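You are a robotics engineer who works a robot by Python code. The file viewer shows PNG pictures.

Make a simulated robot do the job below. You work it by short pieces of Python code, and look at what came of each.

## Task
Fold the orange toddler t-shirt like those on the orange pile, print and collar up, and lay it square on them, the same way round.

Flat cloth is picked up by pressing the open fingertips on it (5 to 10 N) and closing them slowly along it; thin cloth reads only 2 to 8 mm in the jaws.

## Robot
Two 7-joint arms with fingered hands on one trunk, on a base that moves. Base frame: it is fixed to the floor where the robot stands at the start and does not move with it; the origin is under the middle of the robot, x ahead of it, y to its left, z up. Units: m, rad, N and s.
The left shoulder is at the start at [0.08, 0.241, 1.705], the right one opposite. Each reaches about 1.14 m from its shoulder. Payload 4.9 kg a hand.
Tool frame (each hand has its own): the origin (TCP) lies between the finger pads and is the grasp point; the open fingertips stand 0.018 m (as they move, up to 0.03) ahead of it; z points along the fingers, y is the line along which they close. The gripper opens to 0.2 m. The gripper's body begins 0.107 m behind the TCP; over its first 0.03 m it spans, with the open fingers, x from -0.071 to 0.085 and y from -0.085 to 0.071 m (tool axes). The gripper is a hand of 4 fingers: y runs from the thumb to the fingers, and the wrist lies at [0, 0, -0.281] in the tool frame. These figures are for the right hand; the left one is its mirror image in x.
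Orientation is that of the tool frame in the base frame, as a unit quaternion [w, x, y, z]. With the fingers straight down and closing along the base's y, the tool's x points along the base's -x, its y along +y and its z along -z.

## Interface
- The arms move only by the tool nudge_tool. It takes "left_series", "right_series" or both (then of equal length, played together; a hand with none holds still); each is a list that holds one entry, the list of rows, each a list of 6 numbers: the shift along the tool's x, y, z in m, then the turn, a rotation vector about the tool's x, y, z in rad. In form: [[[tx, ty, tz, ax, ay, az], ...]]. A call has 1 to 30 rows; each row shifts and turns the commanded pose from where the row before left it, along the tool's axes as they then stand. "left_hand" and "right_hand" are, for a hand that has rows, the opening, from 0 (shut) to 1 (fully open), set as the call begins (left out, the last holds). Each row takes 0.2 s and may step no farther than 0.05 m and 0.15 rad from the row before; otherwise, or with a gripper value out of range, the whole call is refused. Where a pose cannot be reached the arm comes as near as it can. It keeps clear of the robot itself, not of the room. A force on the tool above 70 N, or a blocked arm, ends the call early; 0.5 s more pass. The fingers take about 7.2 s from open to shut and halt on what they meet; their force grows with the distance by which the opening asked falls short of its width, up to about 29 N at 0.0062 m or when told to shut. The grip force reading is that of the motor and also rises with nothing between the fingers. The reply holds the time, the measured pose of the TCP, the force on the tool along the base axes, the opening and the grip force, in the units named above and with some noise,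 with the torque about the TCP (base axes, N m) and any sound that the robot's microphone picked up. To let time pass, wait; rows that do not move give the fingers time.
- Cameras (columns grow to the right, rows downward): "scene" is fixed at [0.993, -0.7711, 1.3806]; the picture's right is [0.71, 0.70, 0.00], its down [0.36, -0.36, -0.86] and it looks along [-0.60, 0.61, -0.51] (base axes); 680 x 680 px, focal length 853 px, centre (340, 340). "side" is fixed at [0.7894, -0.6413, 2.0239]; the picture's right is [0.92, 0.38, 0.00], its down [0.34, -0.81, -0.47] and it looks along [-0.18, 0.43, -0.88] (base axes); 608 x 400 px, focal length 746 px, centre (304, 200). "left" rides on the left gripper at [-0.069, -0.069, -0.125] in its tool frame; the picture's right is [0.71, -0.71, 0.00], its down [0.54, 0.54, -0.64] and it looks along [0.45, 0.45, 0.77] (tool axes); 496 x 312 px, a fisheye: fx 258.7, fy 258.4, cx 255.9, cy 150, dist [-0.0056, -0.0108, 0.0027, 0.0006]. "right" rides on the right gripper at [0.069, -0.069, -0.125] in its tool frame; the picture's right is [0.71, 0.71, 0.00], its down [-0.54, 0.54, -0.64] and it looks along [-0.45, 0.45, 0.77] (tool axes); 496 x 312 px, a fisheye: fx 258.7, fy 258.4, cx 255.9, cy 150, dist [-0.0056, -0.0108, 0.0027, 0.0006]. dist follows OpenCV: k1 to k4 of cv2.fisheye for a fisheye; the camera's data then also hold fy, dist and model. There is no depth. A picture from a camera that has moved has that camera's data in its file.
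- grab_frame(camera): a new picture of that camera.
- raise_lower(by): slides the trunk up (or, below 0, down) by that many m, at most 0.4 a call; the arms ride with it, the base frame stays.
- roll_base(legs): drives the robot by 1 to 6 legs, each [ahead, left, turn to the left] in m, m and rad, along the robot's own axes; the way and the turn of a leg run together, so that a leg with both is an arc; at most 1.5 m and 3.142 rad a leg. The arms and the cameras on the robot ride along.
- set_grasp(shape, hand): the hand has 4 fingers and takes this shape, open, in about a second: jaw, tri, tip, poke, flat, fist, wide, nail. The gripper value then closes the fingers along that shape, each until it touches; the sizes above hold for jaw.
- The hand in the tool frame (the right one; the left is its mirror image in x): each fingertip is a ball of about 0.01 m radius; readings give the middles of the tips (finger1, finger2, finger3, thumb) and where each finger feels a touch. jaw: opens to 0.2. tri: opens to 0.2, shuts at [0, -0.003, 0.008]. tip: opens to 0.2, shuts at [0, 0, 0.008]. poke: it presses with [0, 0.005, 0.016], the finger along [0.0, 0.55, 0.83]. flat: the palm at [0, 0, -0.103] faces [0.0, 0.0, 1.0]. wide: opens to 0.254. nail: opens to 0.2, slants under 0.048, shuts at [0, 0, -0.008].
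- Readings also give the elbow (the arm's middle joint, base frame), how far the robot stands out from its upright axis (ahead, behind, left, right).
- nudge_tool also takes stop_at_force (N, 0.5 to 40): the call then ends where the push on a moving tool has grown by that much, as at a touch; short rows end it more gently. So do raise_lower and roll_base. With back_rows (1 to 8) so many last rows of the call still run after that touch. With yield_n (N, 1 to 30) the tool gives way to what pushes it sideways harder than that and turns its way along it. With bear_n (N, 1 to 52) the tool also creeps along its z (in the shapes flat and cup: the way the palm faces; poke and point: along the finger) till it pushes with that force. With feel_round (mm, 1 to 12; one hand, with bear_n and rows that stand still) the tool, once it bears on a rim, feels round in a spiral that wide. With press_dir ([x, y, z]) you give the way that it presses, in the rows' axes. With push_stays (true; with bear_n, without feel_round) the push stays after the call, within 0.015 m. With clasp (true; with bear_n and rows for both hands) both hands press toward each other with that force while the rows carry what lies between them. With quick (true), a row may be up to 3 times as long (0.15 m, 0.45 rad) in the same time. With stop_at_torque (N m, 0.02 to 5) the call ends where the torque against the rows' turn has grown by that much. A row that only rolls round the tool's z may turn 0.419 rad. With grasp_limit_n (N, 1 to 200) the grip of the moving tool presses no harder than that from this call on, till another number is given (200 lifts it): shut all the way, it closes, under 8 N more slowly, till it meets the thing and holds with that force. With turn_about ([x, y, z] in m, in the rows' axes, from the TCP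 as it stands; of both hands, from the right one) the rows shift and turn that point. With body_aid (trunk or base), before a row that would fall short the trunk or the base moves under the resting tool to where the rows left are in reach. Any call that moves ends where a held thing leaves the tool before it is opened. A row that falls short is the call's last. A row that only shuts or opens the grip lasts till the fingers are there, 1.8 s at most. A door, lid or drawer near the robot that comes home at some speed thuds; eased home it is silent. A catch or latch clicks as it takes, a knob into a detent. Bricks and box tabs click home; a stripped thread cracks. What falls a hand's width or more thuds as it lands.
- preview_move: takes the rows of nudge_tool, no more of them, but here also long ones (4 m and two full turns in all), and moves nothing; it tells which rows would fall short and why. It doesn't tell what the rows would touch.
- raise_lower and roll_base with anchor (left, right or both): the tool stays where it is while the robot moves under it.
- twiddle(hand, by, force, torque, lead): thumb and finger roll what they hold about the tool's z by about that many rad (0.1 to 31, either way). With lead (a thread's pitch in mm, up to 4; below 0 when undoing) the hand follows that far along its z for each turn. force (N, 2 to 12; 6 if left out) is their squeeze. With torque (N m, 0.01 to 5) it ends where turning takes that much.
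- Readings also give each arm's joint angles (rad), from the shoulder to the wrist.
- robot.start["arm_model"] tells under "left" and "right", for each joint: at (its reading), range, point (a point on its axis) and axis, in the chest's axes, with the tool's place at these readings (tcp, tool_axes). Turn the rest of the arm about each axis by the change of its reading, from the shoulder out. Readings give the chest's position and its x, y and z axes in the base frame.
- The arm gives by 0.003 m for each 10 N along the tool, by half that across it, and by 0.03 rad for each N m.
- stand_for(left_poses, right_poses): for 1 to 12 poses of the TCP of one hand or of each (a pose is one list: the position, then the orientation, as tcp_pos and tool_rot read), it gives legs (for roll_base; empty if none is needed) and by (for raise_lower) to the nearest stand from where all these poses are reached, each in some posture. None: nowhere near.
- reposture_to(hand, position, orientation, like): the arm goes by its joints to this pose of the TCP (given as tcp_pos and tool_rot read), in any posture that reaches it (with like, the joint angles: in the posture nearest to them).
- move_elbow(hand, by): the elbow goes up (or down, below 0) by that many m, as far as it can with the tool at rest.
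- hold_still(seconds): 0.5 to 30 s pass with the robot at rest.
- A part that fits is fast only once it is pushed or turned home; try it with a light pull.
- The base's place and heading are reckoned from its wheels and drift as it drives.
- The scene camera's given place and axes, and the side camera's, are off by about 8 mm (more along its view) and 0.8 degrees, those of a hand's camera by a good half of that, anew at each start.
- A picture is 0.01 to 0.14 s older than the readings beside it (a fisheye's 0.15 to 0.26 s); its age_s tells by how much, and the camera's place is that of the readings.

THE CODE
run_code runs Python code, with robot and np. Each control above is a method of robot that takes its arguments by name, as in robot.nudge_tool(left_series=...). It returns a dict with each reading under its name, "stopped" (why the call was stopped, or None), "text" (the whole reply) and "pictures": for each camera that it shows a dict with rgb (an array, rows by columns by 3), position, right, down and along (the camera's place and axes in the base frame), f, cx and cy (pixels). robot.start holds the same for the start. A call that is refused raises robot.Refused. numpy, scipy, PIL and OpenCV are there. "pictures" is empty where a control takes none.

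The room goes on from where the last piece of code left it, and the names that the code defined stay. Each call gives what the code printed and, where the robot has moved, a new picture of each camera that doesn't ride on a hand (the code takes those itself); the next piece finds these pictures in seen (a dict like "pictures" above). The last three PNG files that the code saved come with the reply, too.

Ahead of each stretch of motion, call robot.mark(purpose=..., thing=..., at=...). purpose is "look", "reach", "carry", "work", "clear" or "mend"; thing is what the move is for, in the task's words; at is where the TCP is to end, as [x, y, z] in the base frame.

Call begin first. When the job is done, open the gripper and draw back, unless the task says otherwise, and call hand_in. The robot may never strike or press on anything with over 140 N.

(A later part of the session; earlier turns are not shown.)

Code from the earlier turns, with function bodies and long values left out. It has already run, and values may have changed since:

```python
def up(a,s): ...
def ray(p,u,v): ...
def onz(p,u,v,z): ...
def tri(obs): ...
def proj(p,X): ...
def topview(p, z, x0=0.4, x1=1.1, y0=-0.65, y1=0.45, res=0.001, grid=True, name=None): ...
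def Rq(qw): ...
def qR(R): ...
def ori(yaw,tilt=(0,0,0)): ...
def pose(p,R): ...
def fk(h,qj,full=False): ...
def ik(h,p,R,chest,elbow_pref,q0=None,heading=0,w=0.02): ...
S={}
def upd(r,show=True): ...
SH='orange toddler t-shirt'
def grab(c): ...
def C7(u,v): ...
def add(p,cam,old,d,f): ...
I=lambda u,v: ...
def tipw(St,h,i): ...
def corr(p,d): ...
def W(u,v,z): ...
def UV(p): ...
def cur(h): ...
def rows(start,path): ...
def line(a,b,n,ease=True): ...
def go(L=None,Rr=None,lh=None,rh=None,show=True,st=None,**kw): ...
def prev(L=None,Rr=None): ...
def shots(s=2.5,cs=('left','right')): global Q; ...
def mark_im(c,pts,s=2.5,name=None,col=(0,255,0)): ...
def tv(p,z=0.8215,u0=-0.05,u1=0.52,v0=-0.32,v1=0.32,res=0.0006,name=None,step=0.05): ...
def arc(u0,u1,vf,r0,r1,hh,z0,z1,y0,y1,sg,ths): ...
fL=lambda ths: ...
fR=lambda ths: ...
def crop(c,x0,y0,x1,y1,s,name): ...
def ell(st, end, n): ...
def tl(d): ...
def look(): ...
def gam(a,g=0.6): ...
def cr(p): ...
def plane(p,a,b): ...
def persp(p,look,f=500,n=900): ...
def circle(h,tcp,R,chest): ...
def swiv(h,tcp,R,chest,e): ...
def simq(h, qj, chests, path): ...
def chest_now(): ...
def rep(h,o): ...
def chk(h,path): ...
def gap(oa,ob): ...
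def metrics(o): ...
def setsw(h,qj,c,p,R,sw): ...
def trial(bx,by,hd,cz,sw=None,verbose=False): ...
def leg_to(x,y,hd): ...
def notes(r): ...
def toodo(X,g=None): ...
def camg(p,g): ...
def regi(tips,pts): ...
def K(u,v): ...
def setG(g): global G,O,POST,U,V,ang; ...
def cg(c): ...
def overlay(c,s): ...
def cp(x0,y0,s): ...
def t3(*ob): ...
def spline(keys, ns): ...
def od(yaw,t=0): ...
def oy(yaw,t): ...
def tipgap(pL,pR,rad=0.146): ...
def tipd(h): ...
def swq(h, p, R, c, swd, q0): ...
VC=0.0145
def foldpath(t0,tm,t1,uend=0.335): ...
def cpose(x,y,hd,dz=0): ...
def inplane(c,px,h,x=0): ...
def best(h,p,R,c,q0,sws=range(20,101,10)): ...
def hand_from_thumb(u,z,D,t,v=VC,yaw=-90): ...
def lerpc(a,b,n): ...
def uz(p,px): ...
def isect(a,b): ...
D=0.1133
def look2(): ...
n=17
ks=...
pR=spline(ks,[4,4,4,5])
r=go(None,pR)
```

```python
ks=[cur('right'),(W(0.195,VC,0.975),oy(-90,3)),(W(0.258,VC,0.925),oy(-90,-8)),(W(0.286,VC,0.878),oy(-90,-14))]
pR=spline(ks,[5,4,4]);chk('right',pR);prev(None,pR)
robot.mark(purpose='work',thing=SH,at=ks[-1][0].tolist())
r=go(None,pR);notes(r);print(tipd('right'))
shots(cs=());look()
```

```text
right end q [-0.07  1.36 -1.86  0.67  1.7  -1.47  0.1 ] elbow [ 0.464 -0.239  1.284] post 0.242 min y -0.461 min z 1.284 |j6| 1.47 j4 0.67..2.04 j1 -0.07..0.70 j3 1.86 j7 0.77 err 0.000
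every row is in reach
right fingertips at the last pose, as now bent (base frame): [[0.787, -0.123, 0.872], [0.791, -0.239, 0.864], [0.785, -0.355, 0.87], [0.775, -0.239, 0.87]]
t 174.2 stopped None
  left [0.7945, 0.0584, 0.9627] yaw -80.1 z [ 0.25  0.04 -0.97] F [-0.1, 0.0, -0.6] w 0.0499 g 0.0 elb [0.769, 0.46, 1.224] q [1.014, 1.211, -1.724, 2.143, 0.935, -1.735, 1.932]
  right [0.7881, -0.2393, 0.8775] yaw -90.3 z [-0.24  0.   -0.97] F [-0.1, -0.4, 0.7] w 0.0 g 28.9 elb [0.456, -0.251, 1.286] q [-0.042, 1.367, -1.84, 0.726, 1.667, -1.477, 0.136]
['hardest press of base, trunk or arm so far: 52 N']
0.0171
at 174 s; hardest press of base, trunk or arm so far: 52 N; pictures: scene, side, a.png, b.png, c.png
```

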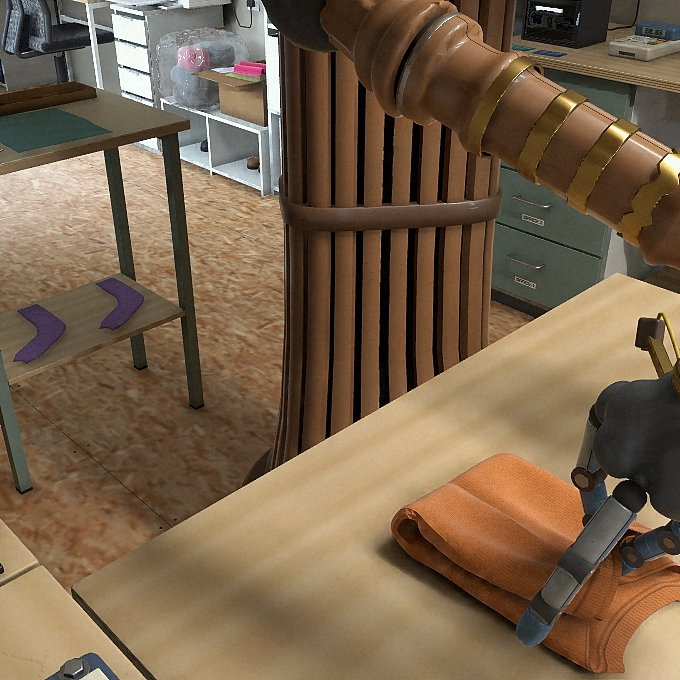

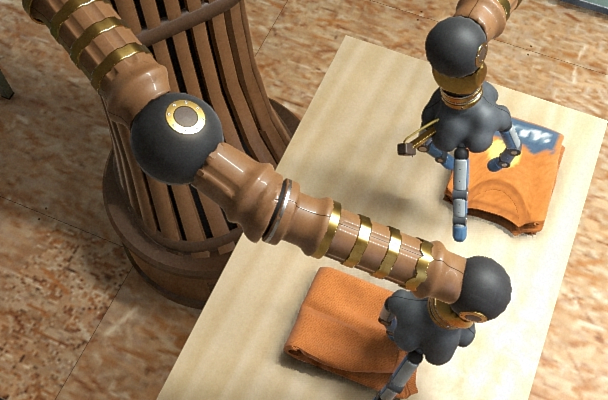

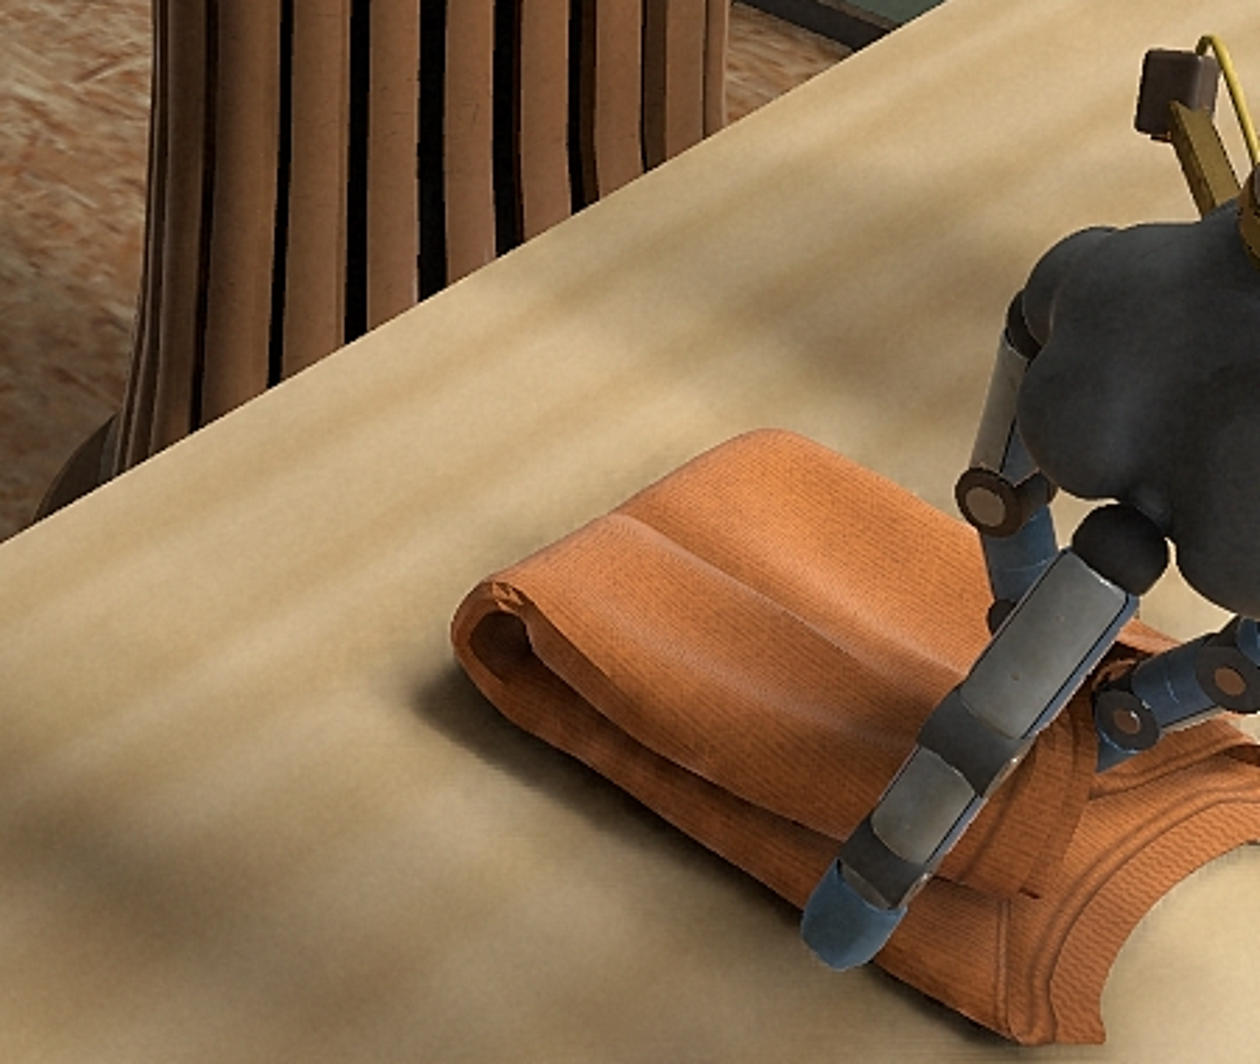

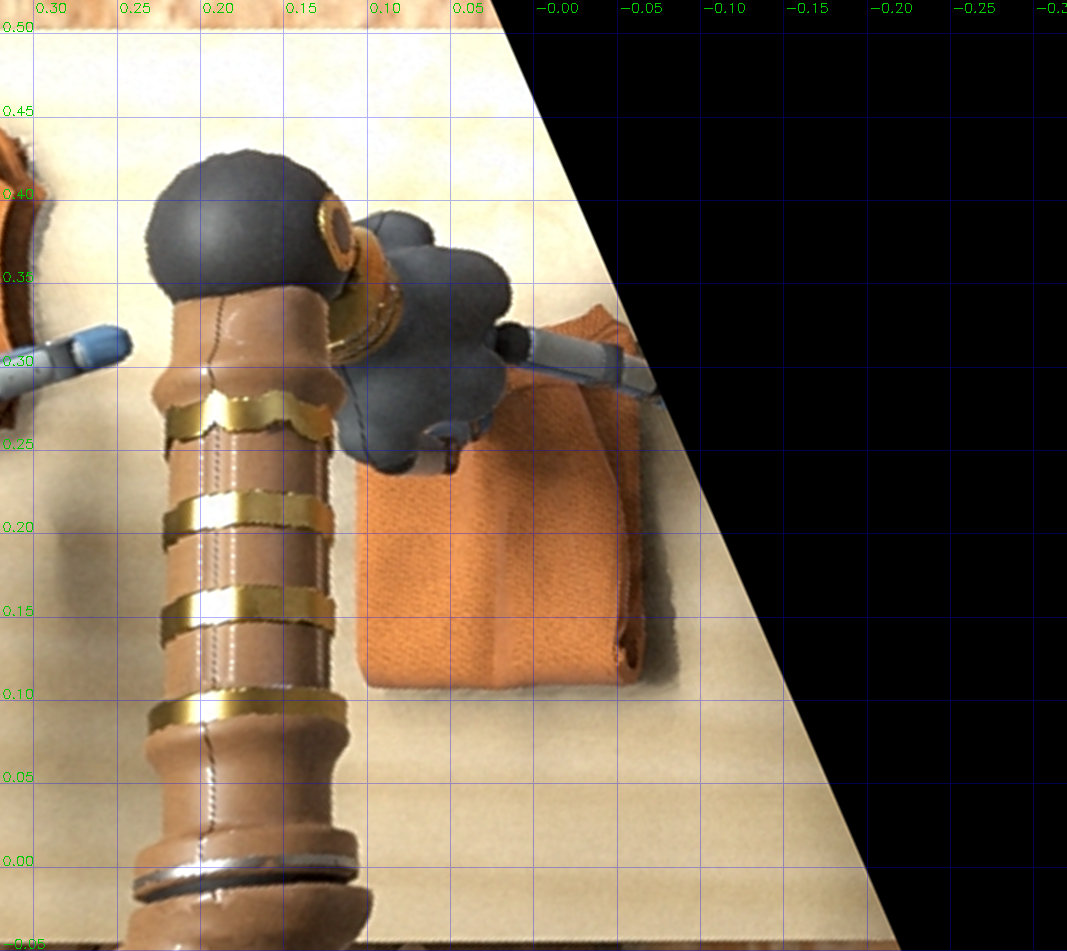

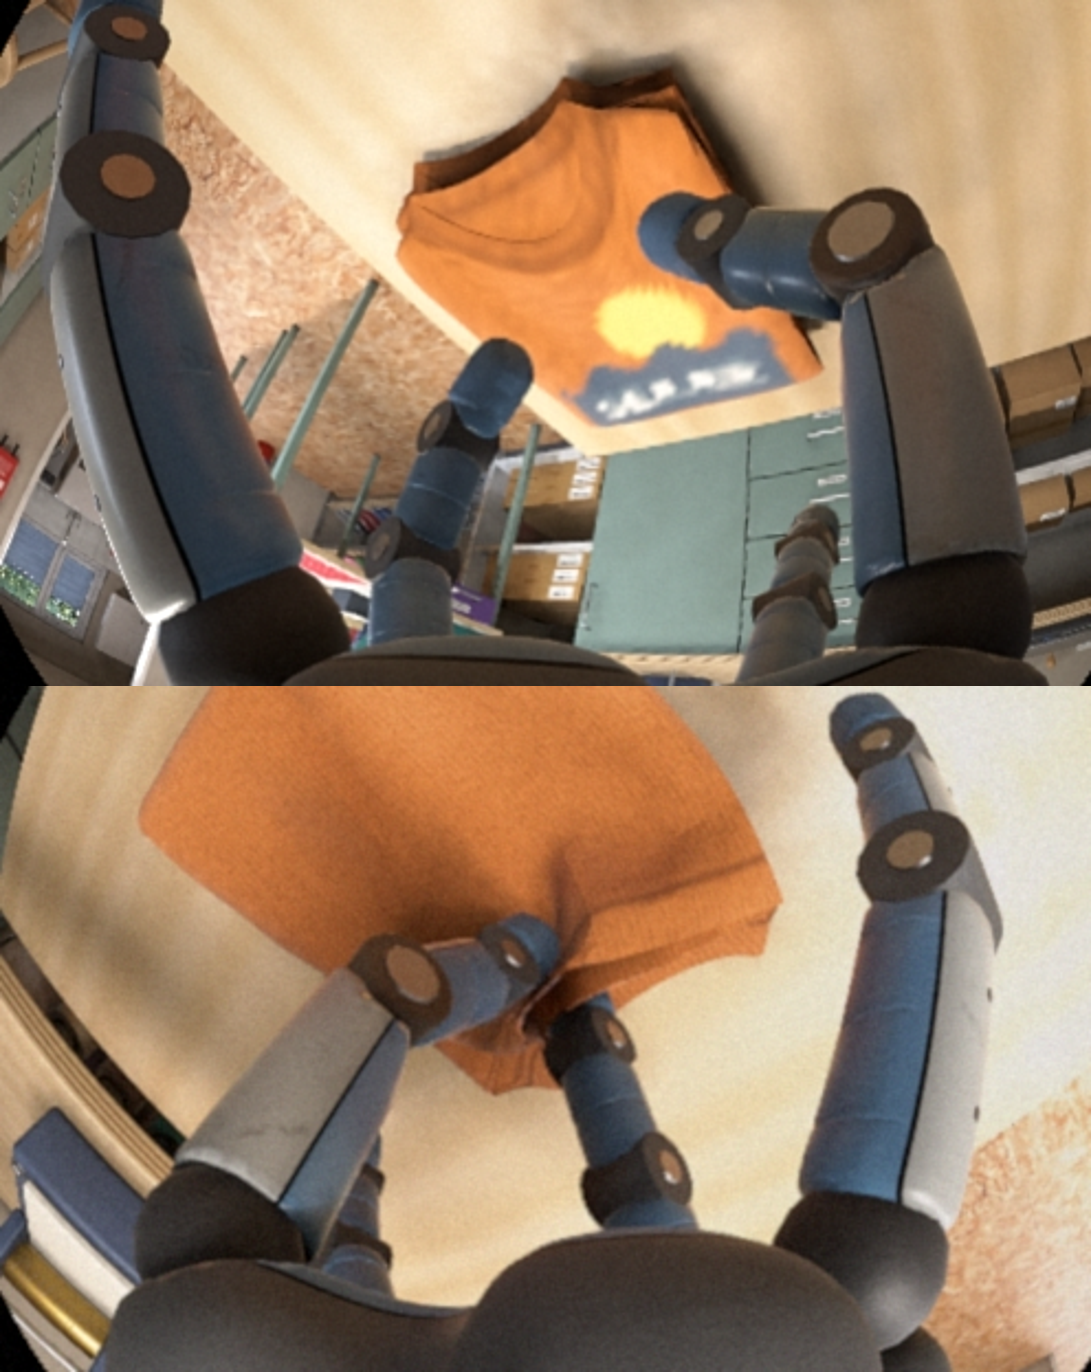

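```python
ks=[cur('right'),(W(0.303,VC-0.001,0.869),oy(-90,-12)),(W(0.311,VC-0.002,0.855),oy(-90,-11))]
pR=spline(ks,[3,3]);chk('right',pR);prev(None,pR)
robot.mark(purpose='work',thing=SH,at=ks[-1][0].tolist())
r=go(None,pR);notes(r);print(tipd('right'))
shots(cs=());look()
```

```text
right end q [-0.14  1.31 -1.82  0.5   1.67 -1.42  0.01] elbow [ 0.476 -0.205  1.266] post 0.385 min y -0.243 min z 1.266 |j6| 1.48 j4 0.50..0.69 j1 -0.14..-0.05 j3 1.84 j7 0.11 err 0.000
every row is in reach
right fingertips at the last pose, as now bent (base frame): [[0.811, -0.125, 0.849], [0.817, -0.241, 0.841], [0.811, -0.357, 0.847], [0.801, -0.241, 0.846]]
t 179.3 stopped None
  left [0.7943, 0.0581, 0.9628] yaw -80.1 z [ 0.25  0.04 -0.97] F [-0.3, 0.2, -1.2] w 0.0499 g 0.1 elb [0.769, 0.46, 1.224] q [1.014, 1.211, -1.724, 2.143, 0.935, -1.735, 1.932]
  right [0.8129, -0.2412, 0.8547] yaw -89.8 z [-0.2  -0.   -0.98] F [0.6, -0.4, -0.1] w 0.0 g 29.6 elb [0.471, -0.21, 1.267] q [-0.138, 1.321, -1.81, 0.524, 1.655, -1.431, 0.026]
['hardest press of base, trunk or arm so far: 52 N']
0.0171
at 180 s; hardest press of base, trunk or arm so far: 52 N; pictures: scene, side, a.png, b.png, c.png
```

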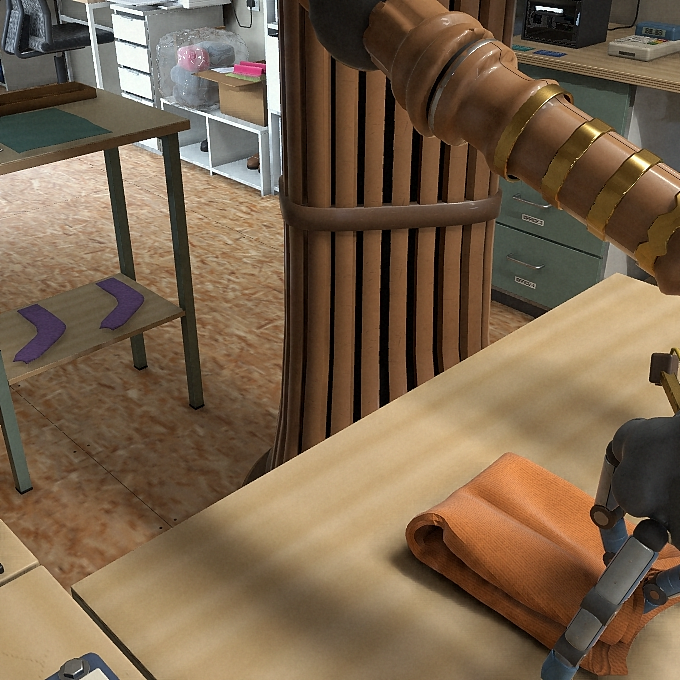

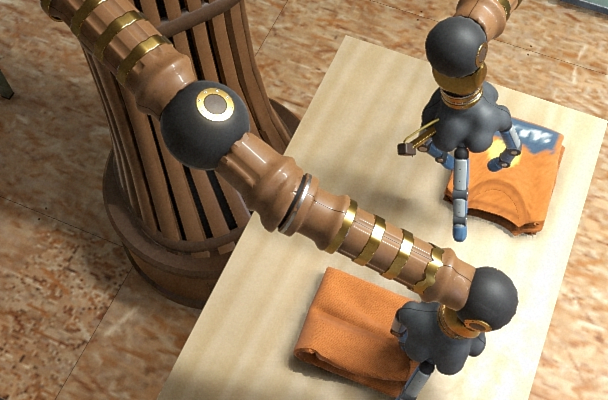

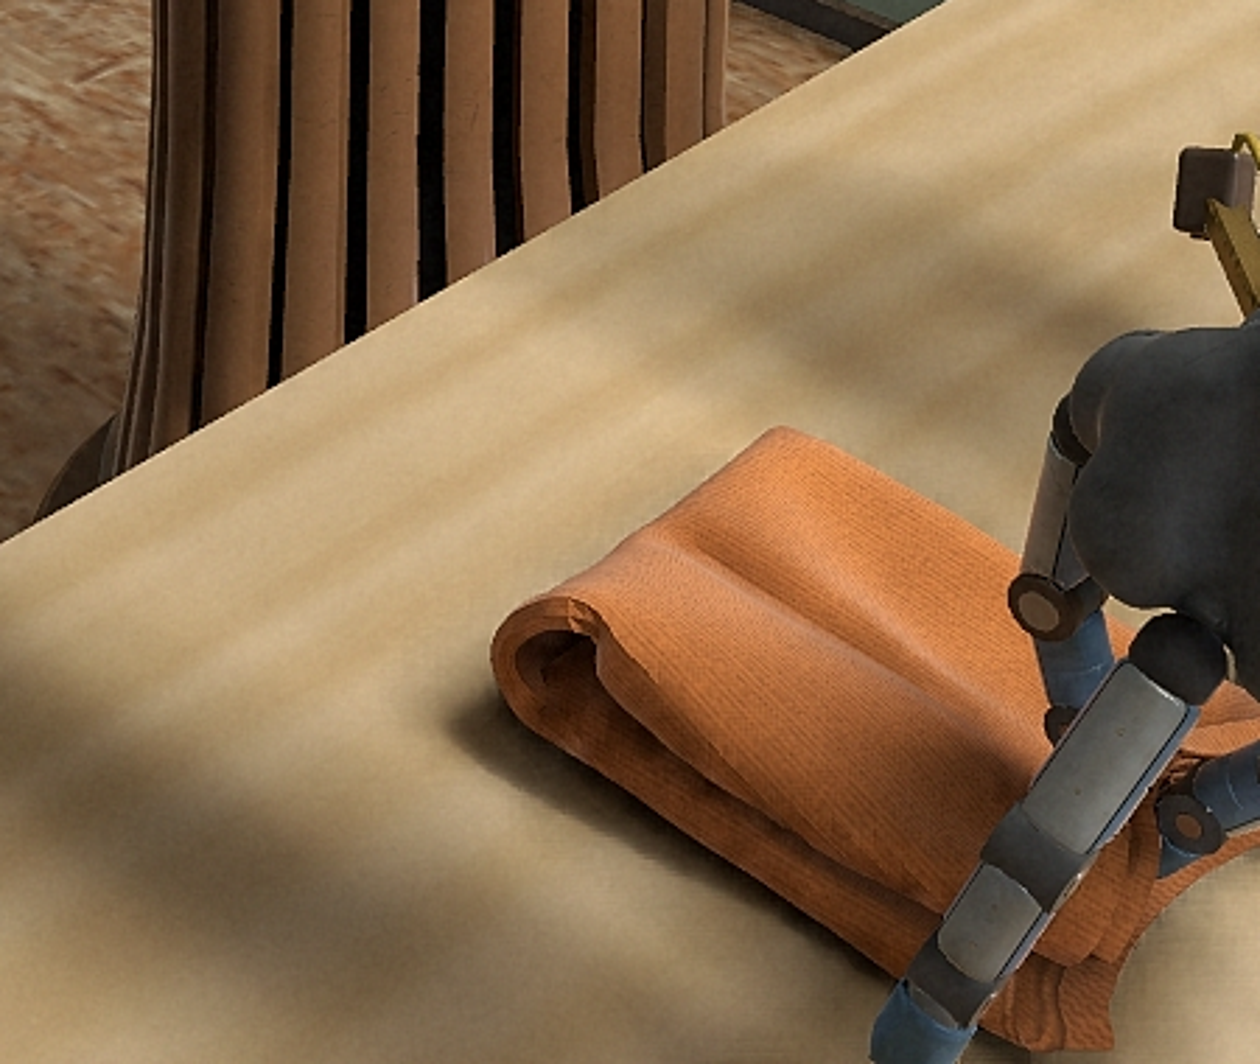

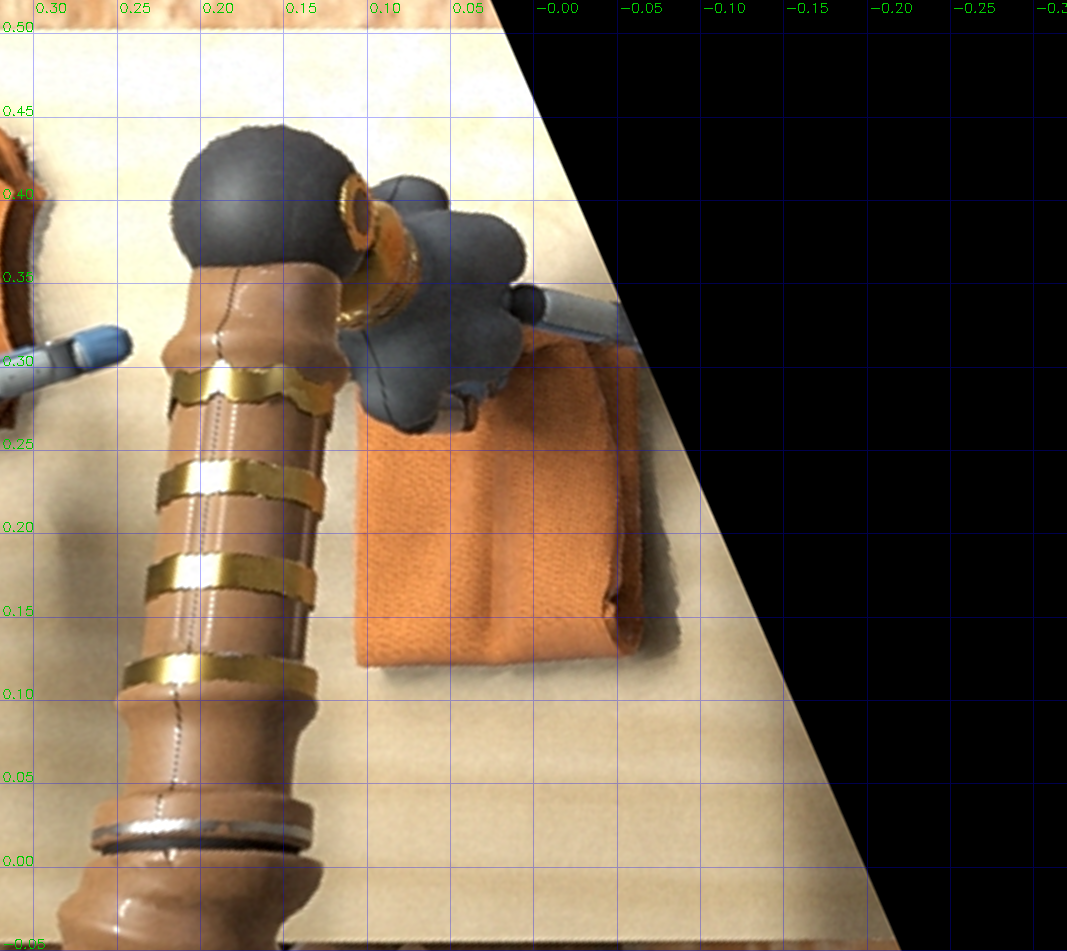

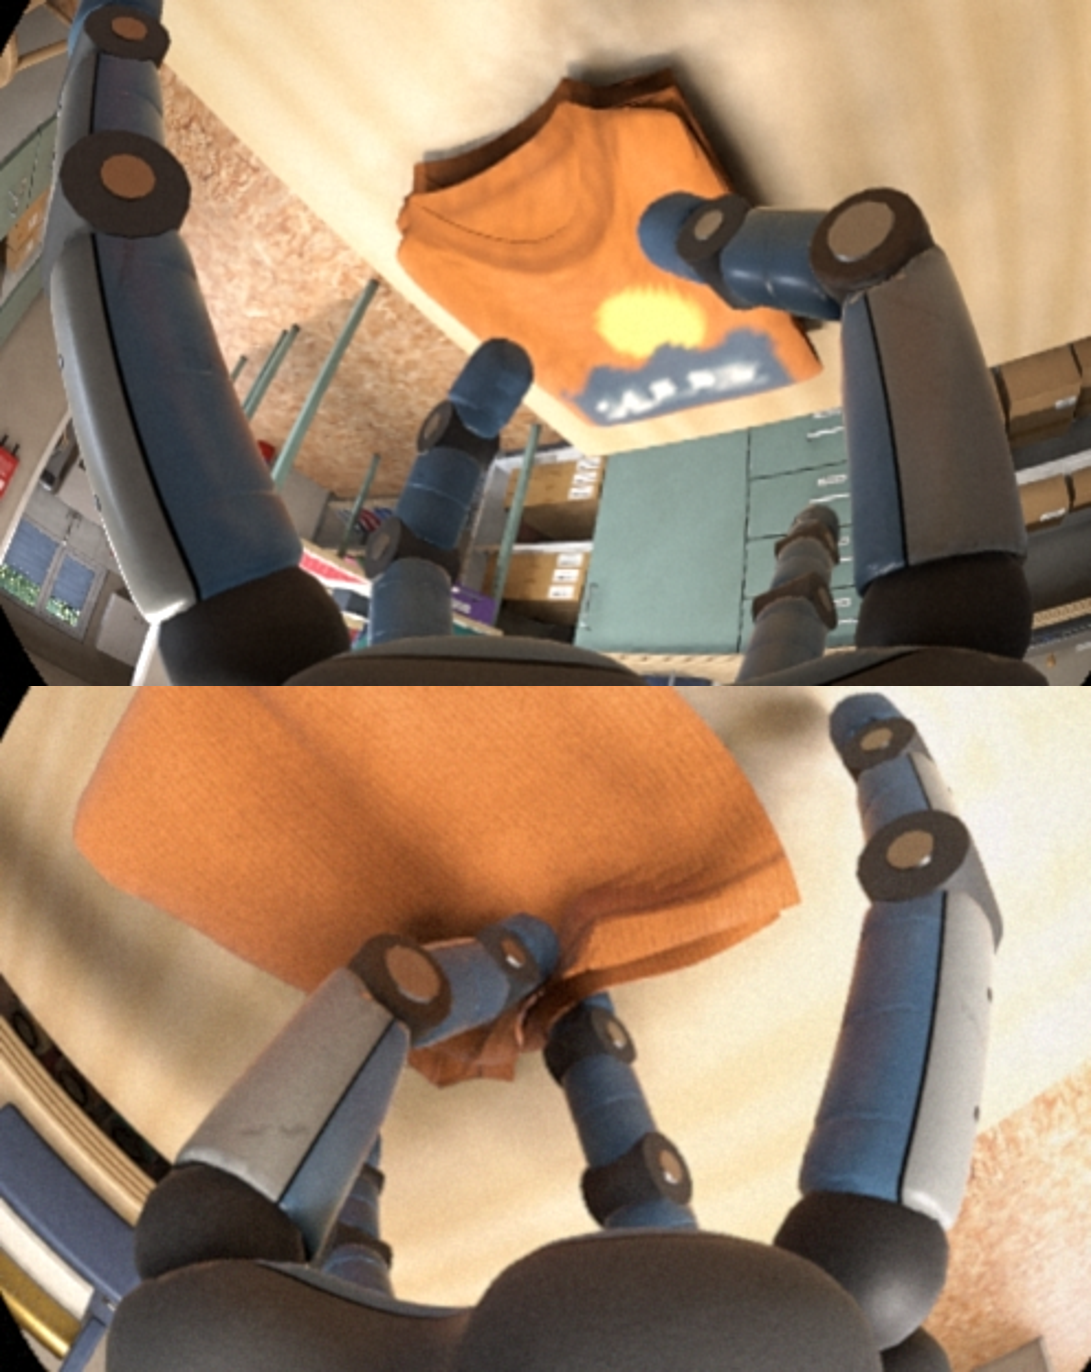

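```python
th=tipw(S,'right',3);tu,tvv=UV(th);print(tu,tvv,th[2])
n=7
pR=[hand_from_thumb(tu-0.001+0.003*i/n,th[2]+0.002*(1-i/n),0.02+0.035*i/n,-11+11*i/n,v=tvv-0.0005) for i in range(1,n+1)]
print([ (UV(p_[0]).tolist(),round(p_[0][2],4)) for p_ in [cur('right')]+pR]);chk('right',pR)
robot.mark(purpose='clear',thing=SH,at=pR[-1][0].tolist())
r=go(None,pR+[pR[-1]],rh=0.175);notes(r);print(tipd('right'))
shots(cs=());look()
```

```text
0.2983 0.0121 0.8465876816036627
[([0.3106, 0.0124], np.float64(0.8547)), ([0.3114, 0.0116], np.float64(0.8541)), ([0.3141, 0.0116], np.float64(0.8539)), ([0.3169, 0.0116], np.float64(0.8538)), ([0.3196, 0.0116], np.float64(0.8538)), ([0.3223, 0.0116], np.float64(0.8539)), ([0.3251, 0.0116], np.float64(0.8542)), ([0.3278, 0.0116], np.float64(0.8546))]
right end q [ 0.03  1.34 -1.83  0.84  1.57 -1.22  0.19] elbow [ 0.441 -0.275  1.276] post 0.352 min y -0.275 min z 1.263 |j6| 1.43 j4 0.46..0.84 j1 -0.16..0.03 j3 1.83 j7 0.19 err 0.000
t 181.6 stopped None
  left [0.7944, 0.0582, 0.9628] yaw -80.1 z [ 0.25  0.04 -0.97] F [-0.5, 0.3, -0.9] w 0.0499 g 0.1 elb [0.769, 0.46, 1.223] q [1.016, 1.211, -1.724, 2.143, 0.937, -1.735, 1.932]
  right [0.8287, -0.2409, 0.8552] yaw -90.3 z [ 0.  0. -1.] F [-1.6, -0.8, -2.0] w 0.0362 g 0.1 elb [0.435, -0.284, 1.283] q [0.049, 1.363, -1.862, 0.89, 1.587, -1.208, 0.227]
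['hardest press of base, trunk or arm so far: 52 N']
0.055
at 182 s; hardest press of base, trunk or arm so far: 52 N; pictures: scene, side, a.png, b.png, c.png
```

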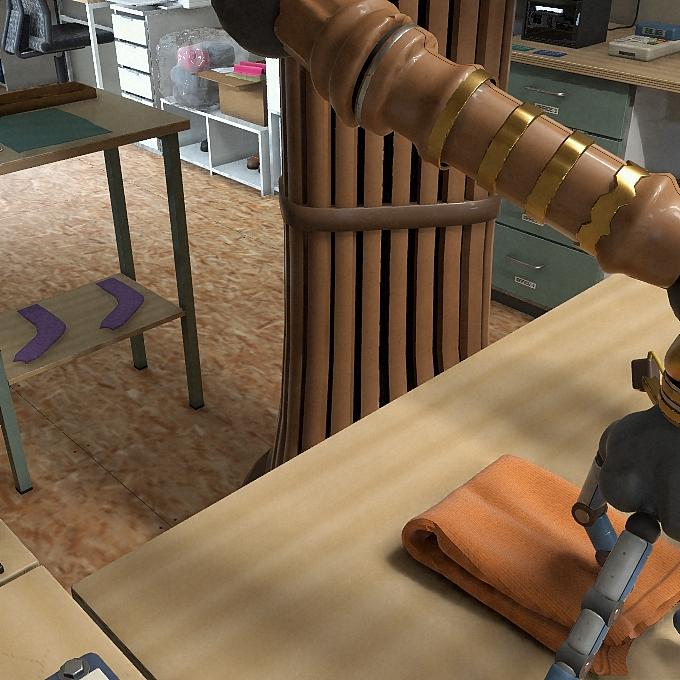

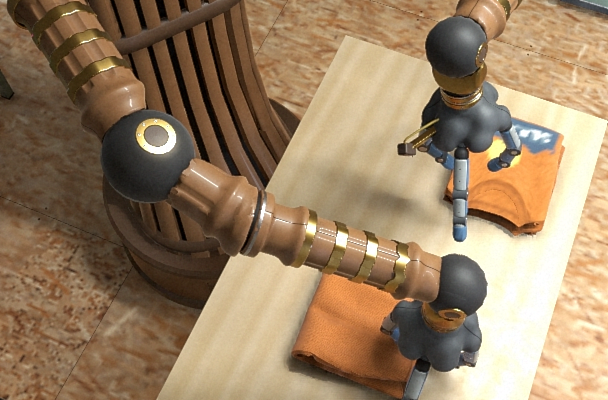

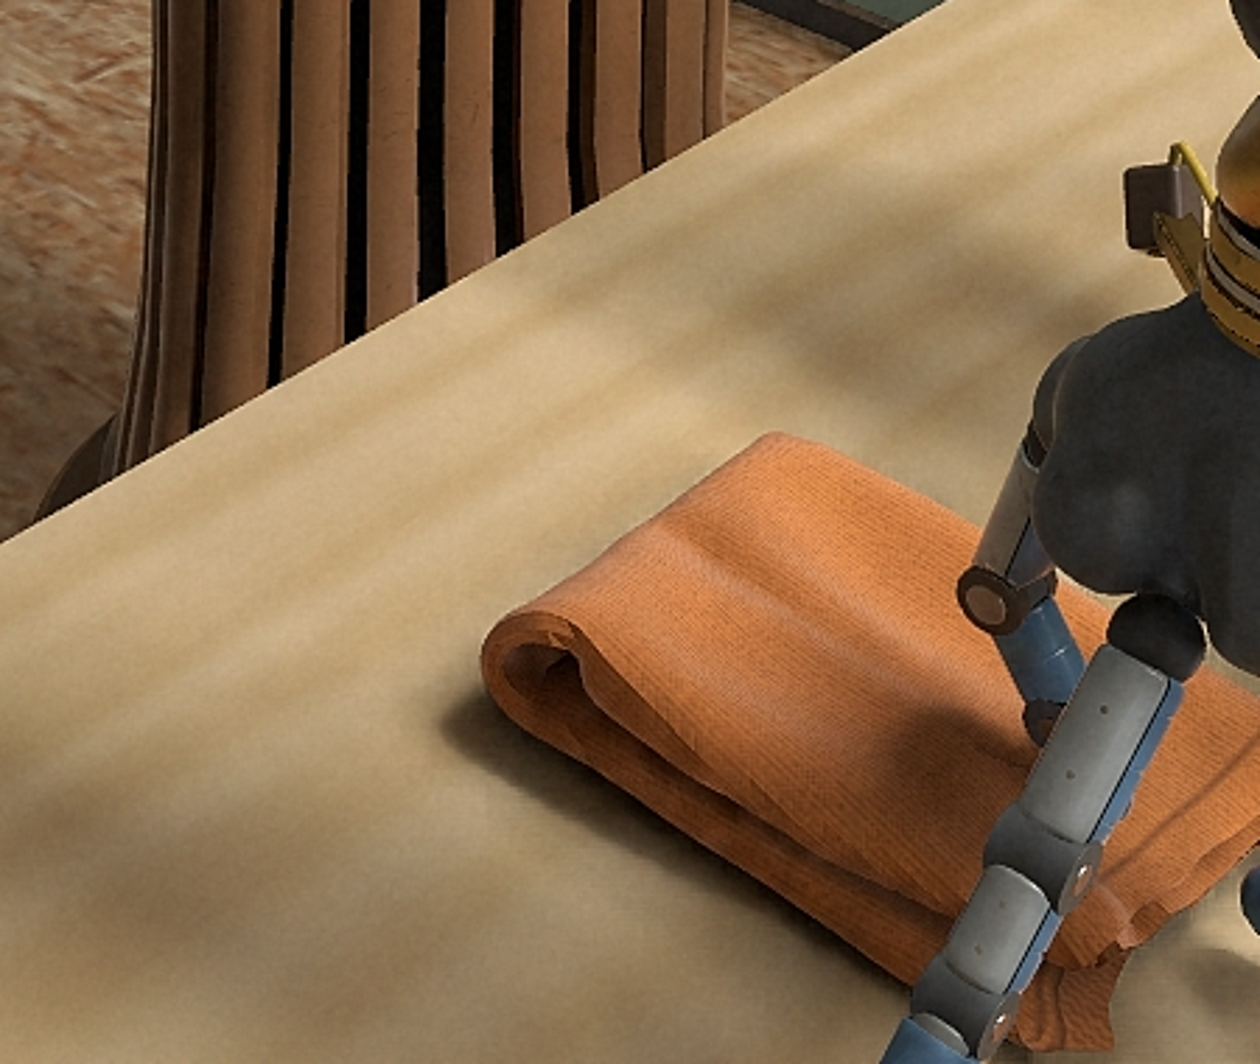

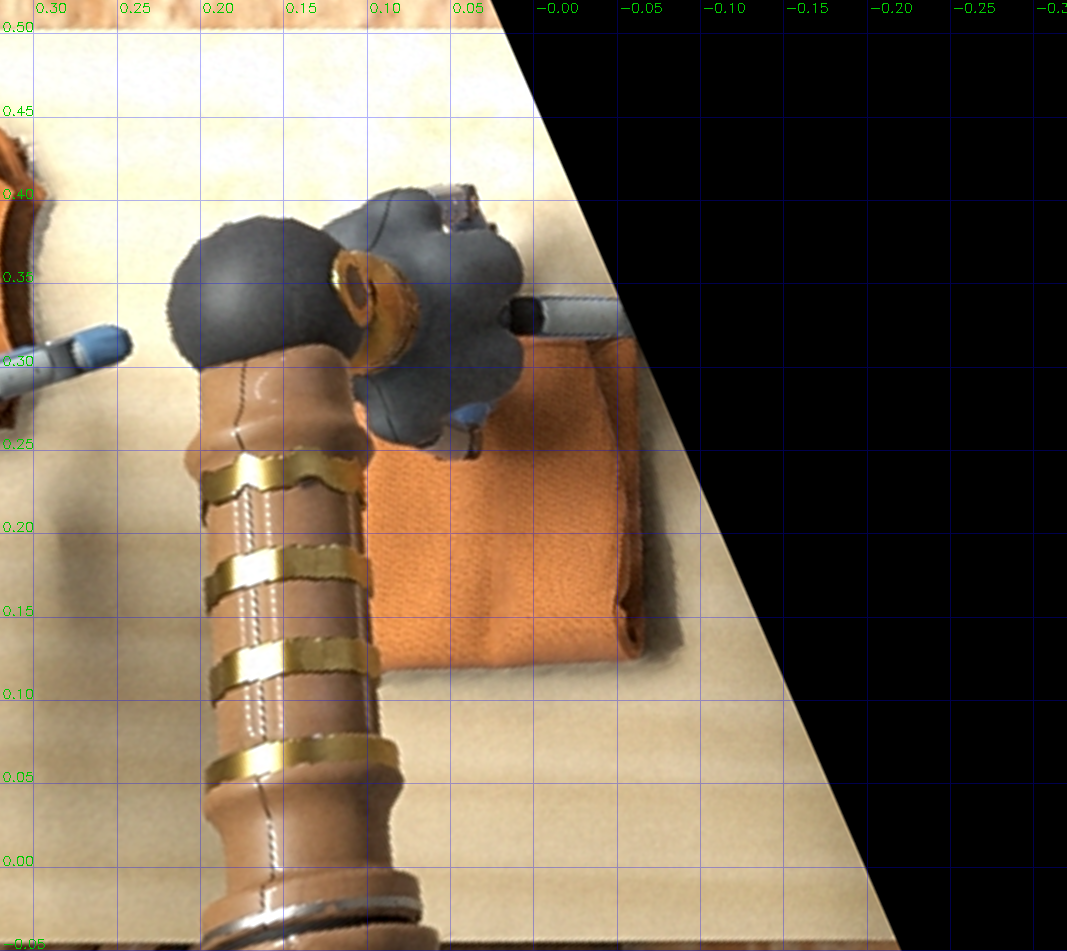

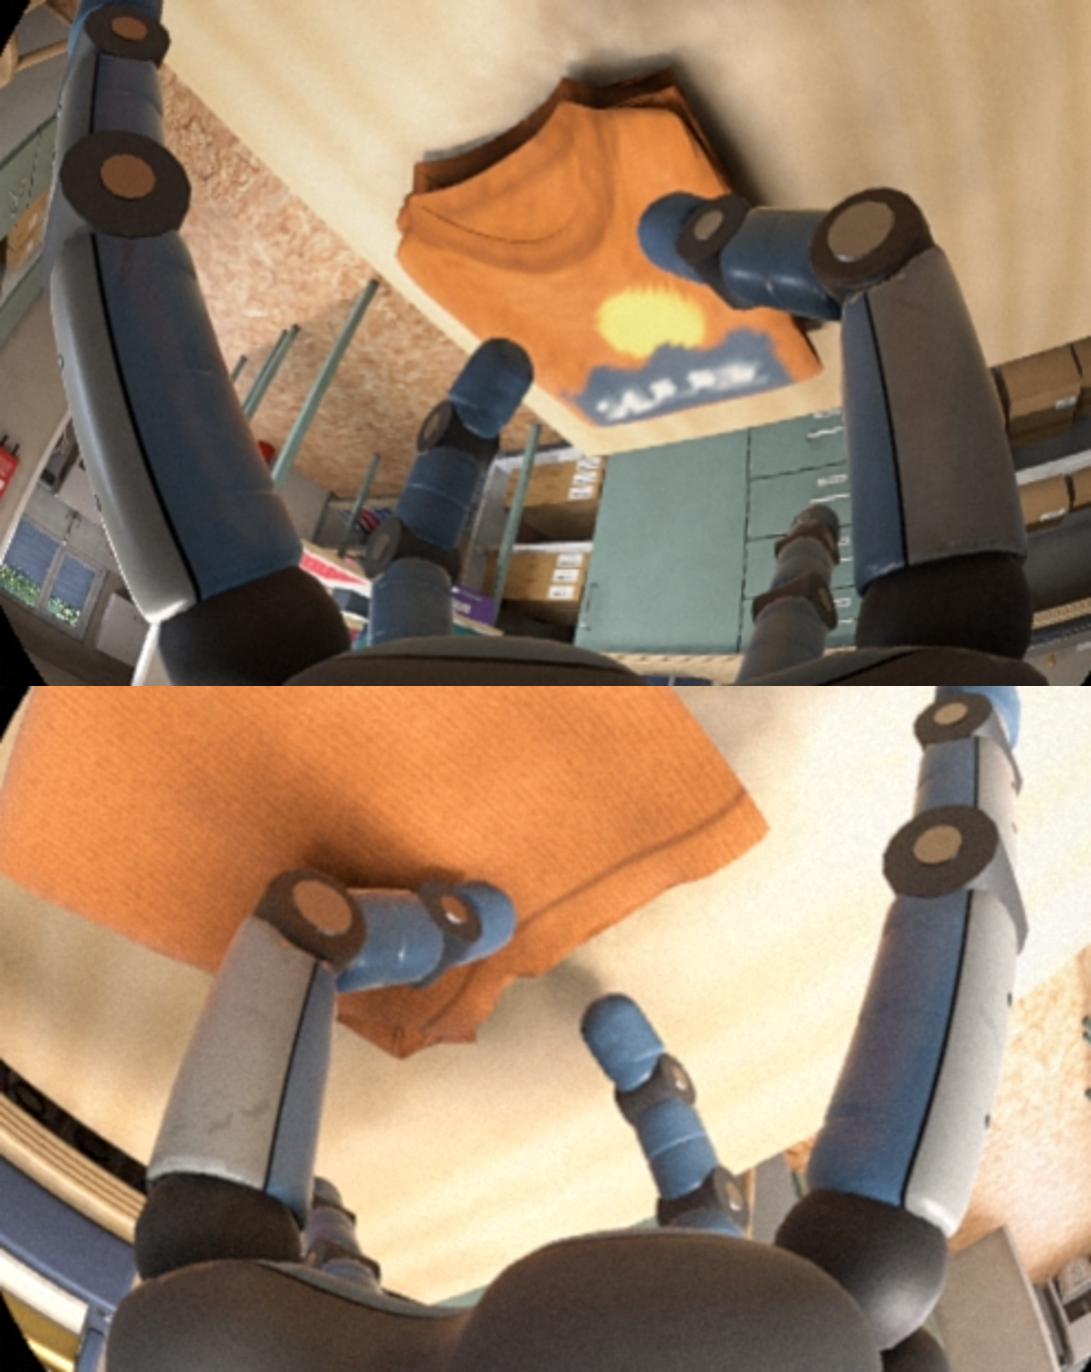

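```python
th=tipw(S,'right',3);tu,tvv=UV(th);print(tu,tvv,th[2])
ks=[cur('right'),hand_from_thumb(tu+0.002,0.8395,0.055,2,v=tvv),hand_from_thumb(tu+0.02,0.8380,0.055,6,v=tvv-0.002)]
pR=spline(ks,[2,4]);chk('right',pR)
robot.mark(purpose='work',thing=SH,at=pR[-1][0].tolist())
r=go(None,pR);notes(r)
Qp=dict(Q);shots(cs=());look()
```

```text
0.299 0.0129 0.8478840598933092
right end q [ 0.07  1.34 -1.86  0.9   1.54 -1.1   0.23] elbow [ 0.433 -0.286  1.276] post 0.339 min y -0.288 min z 1.276 |j6| 1.21 j4 0.86..0.91 j1 0.04..0.07 j3 1.87 j7 0.24 err 0.000
t 183.9 stopped None
  left [0.7944, 0.0582, 0.9628] yaw -80.1 z [ 0.25  0.04 -0.97] F [-0.4, 0.4, -1.1] w 0.0499 g 0.1 elb [0.769, 0.46, 1.223] q [1.016, 1.211, -1.724, 2.143, 0.937, -1.735, 1.932]
  right [0.8484, -0.2441, 0.8479] yaw -90.3 z [ 0.1  -0.   -0.99] F [-2.6, 2.2, 0.0] w 0.0362 g 0.0 elb [0.428, -0.291, 1.277] q [0.07, 1.347, -1.854, 0.916, 1.527, -1.108, 0.251]
['hardest press of base, trunk or arm so far: 52 N']
at 184 s; hardest press of base, trunk or arm so far: 52 N; pictures: scene, side, a.png, b.png, c.png
```

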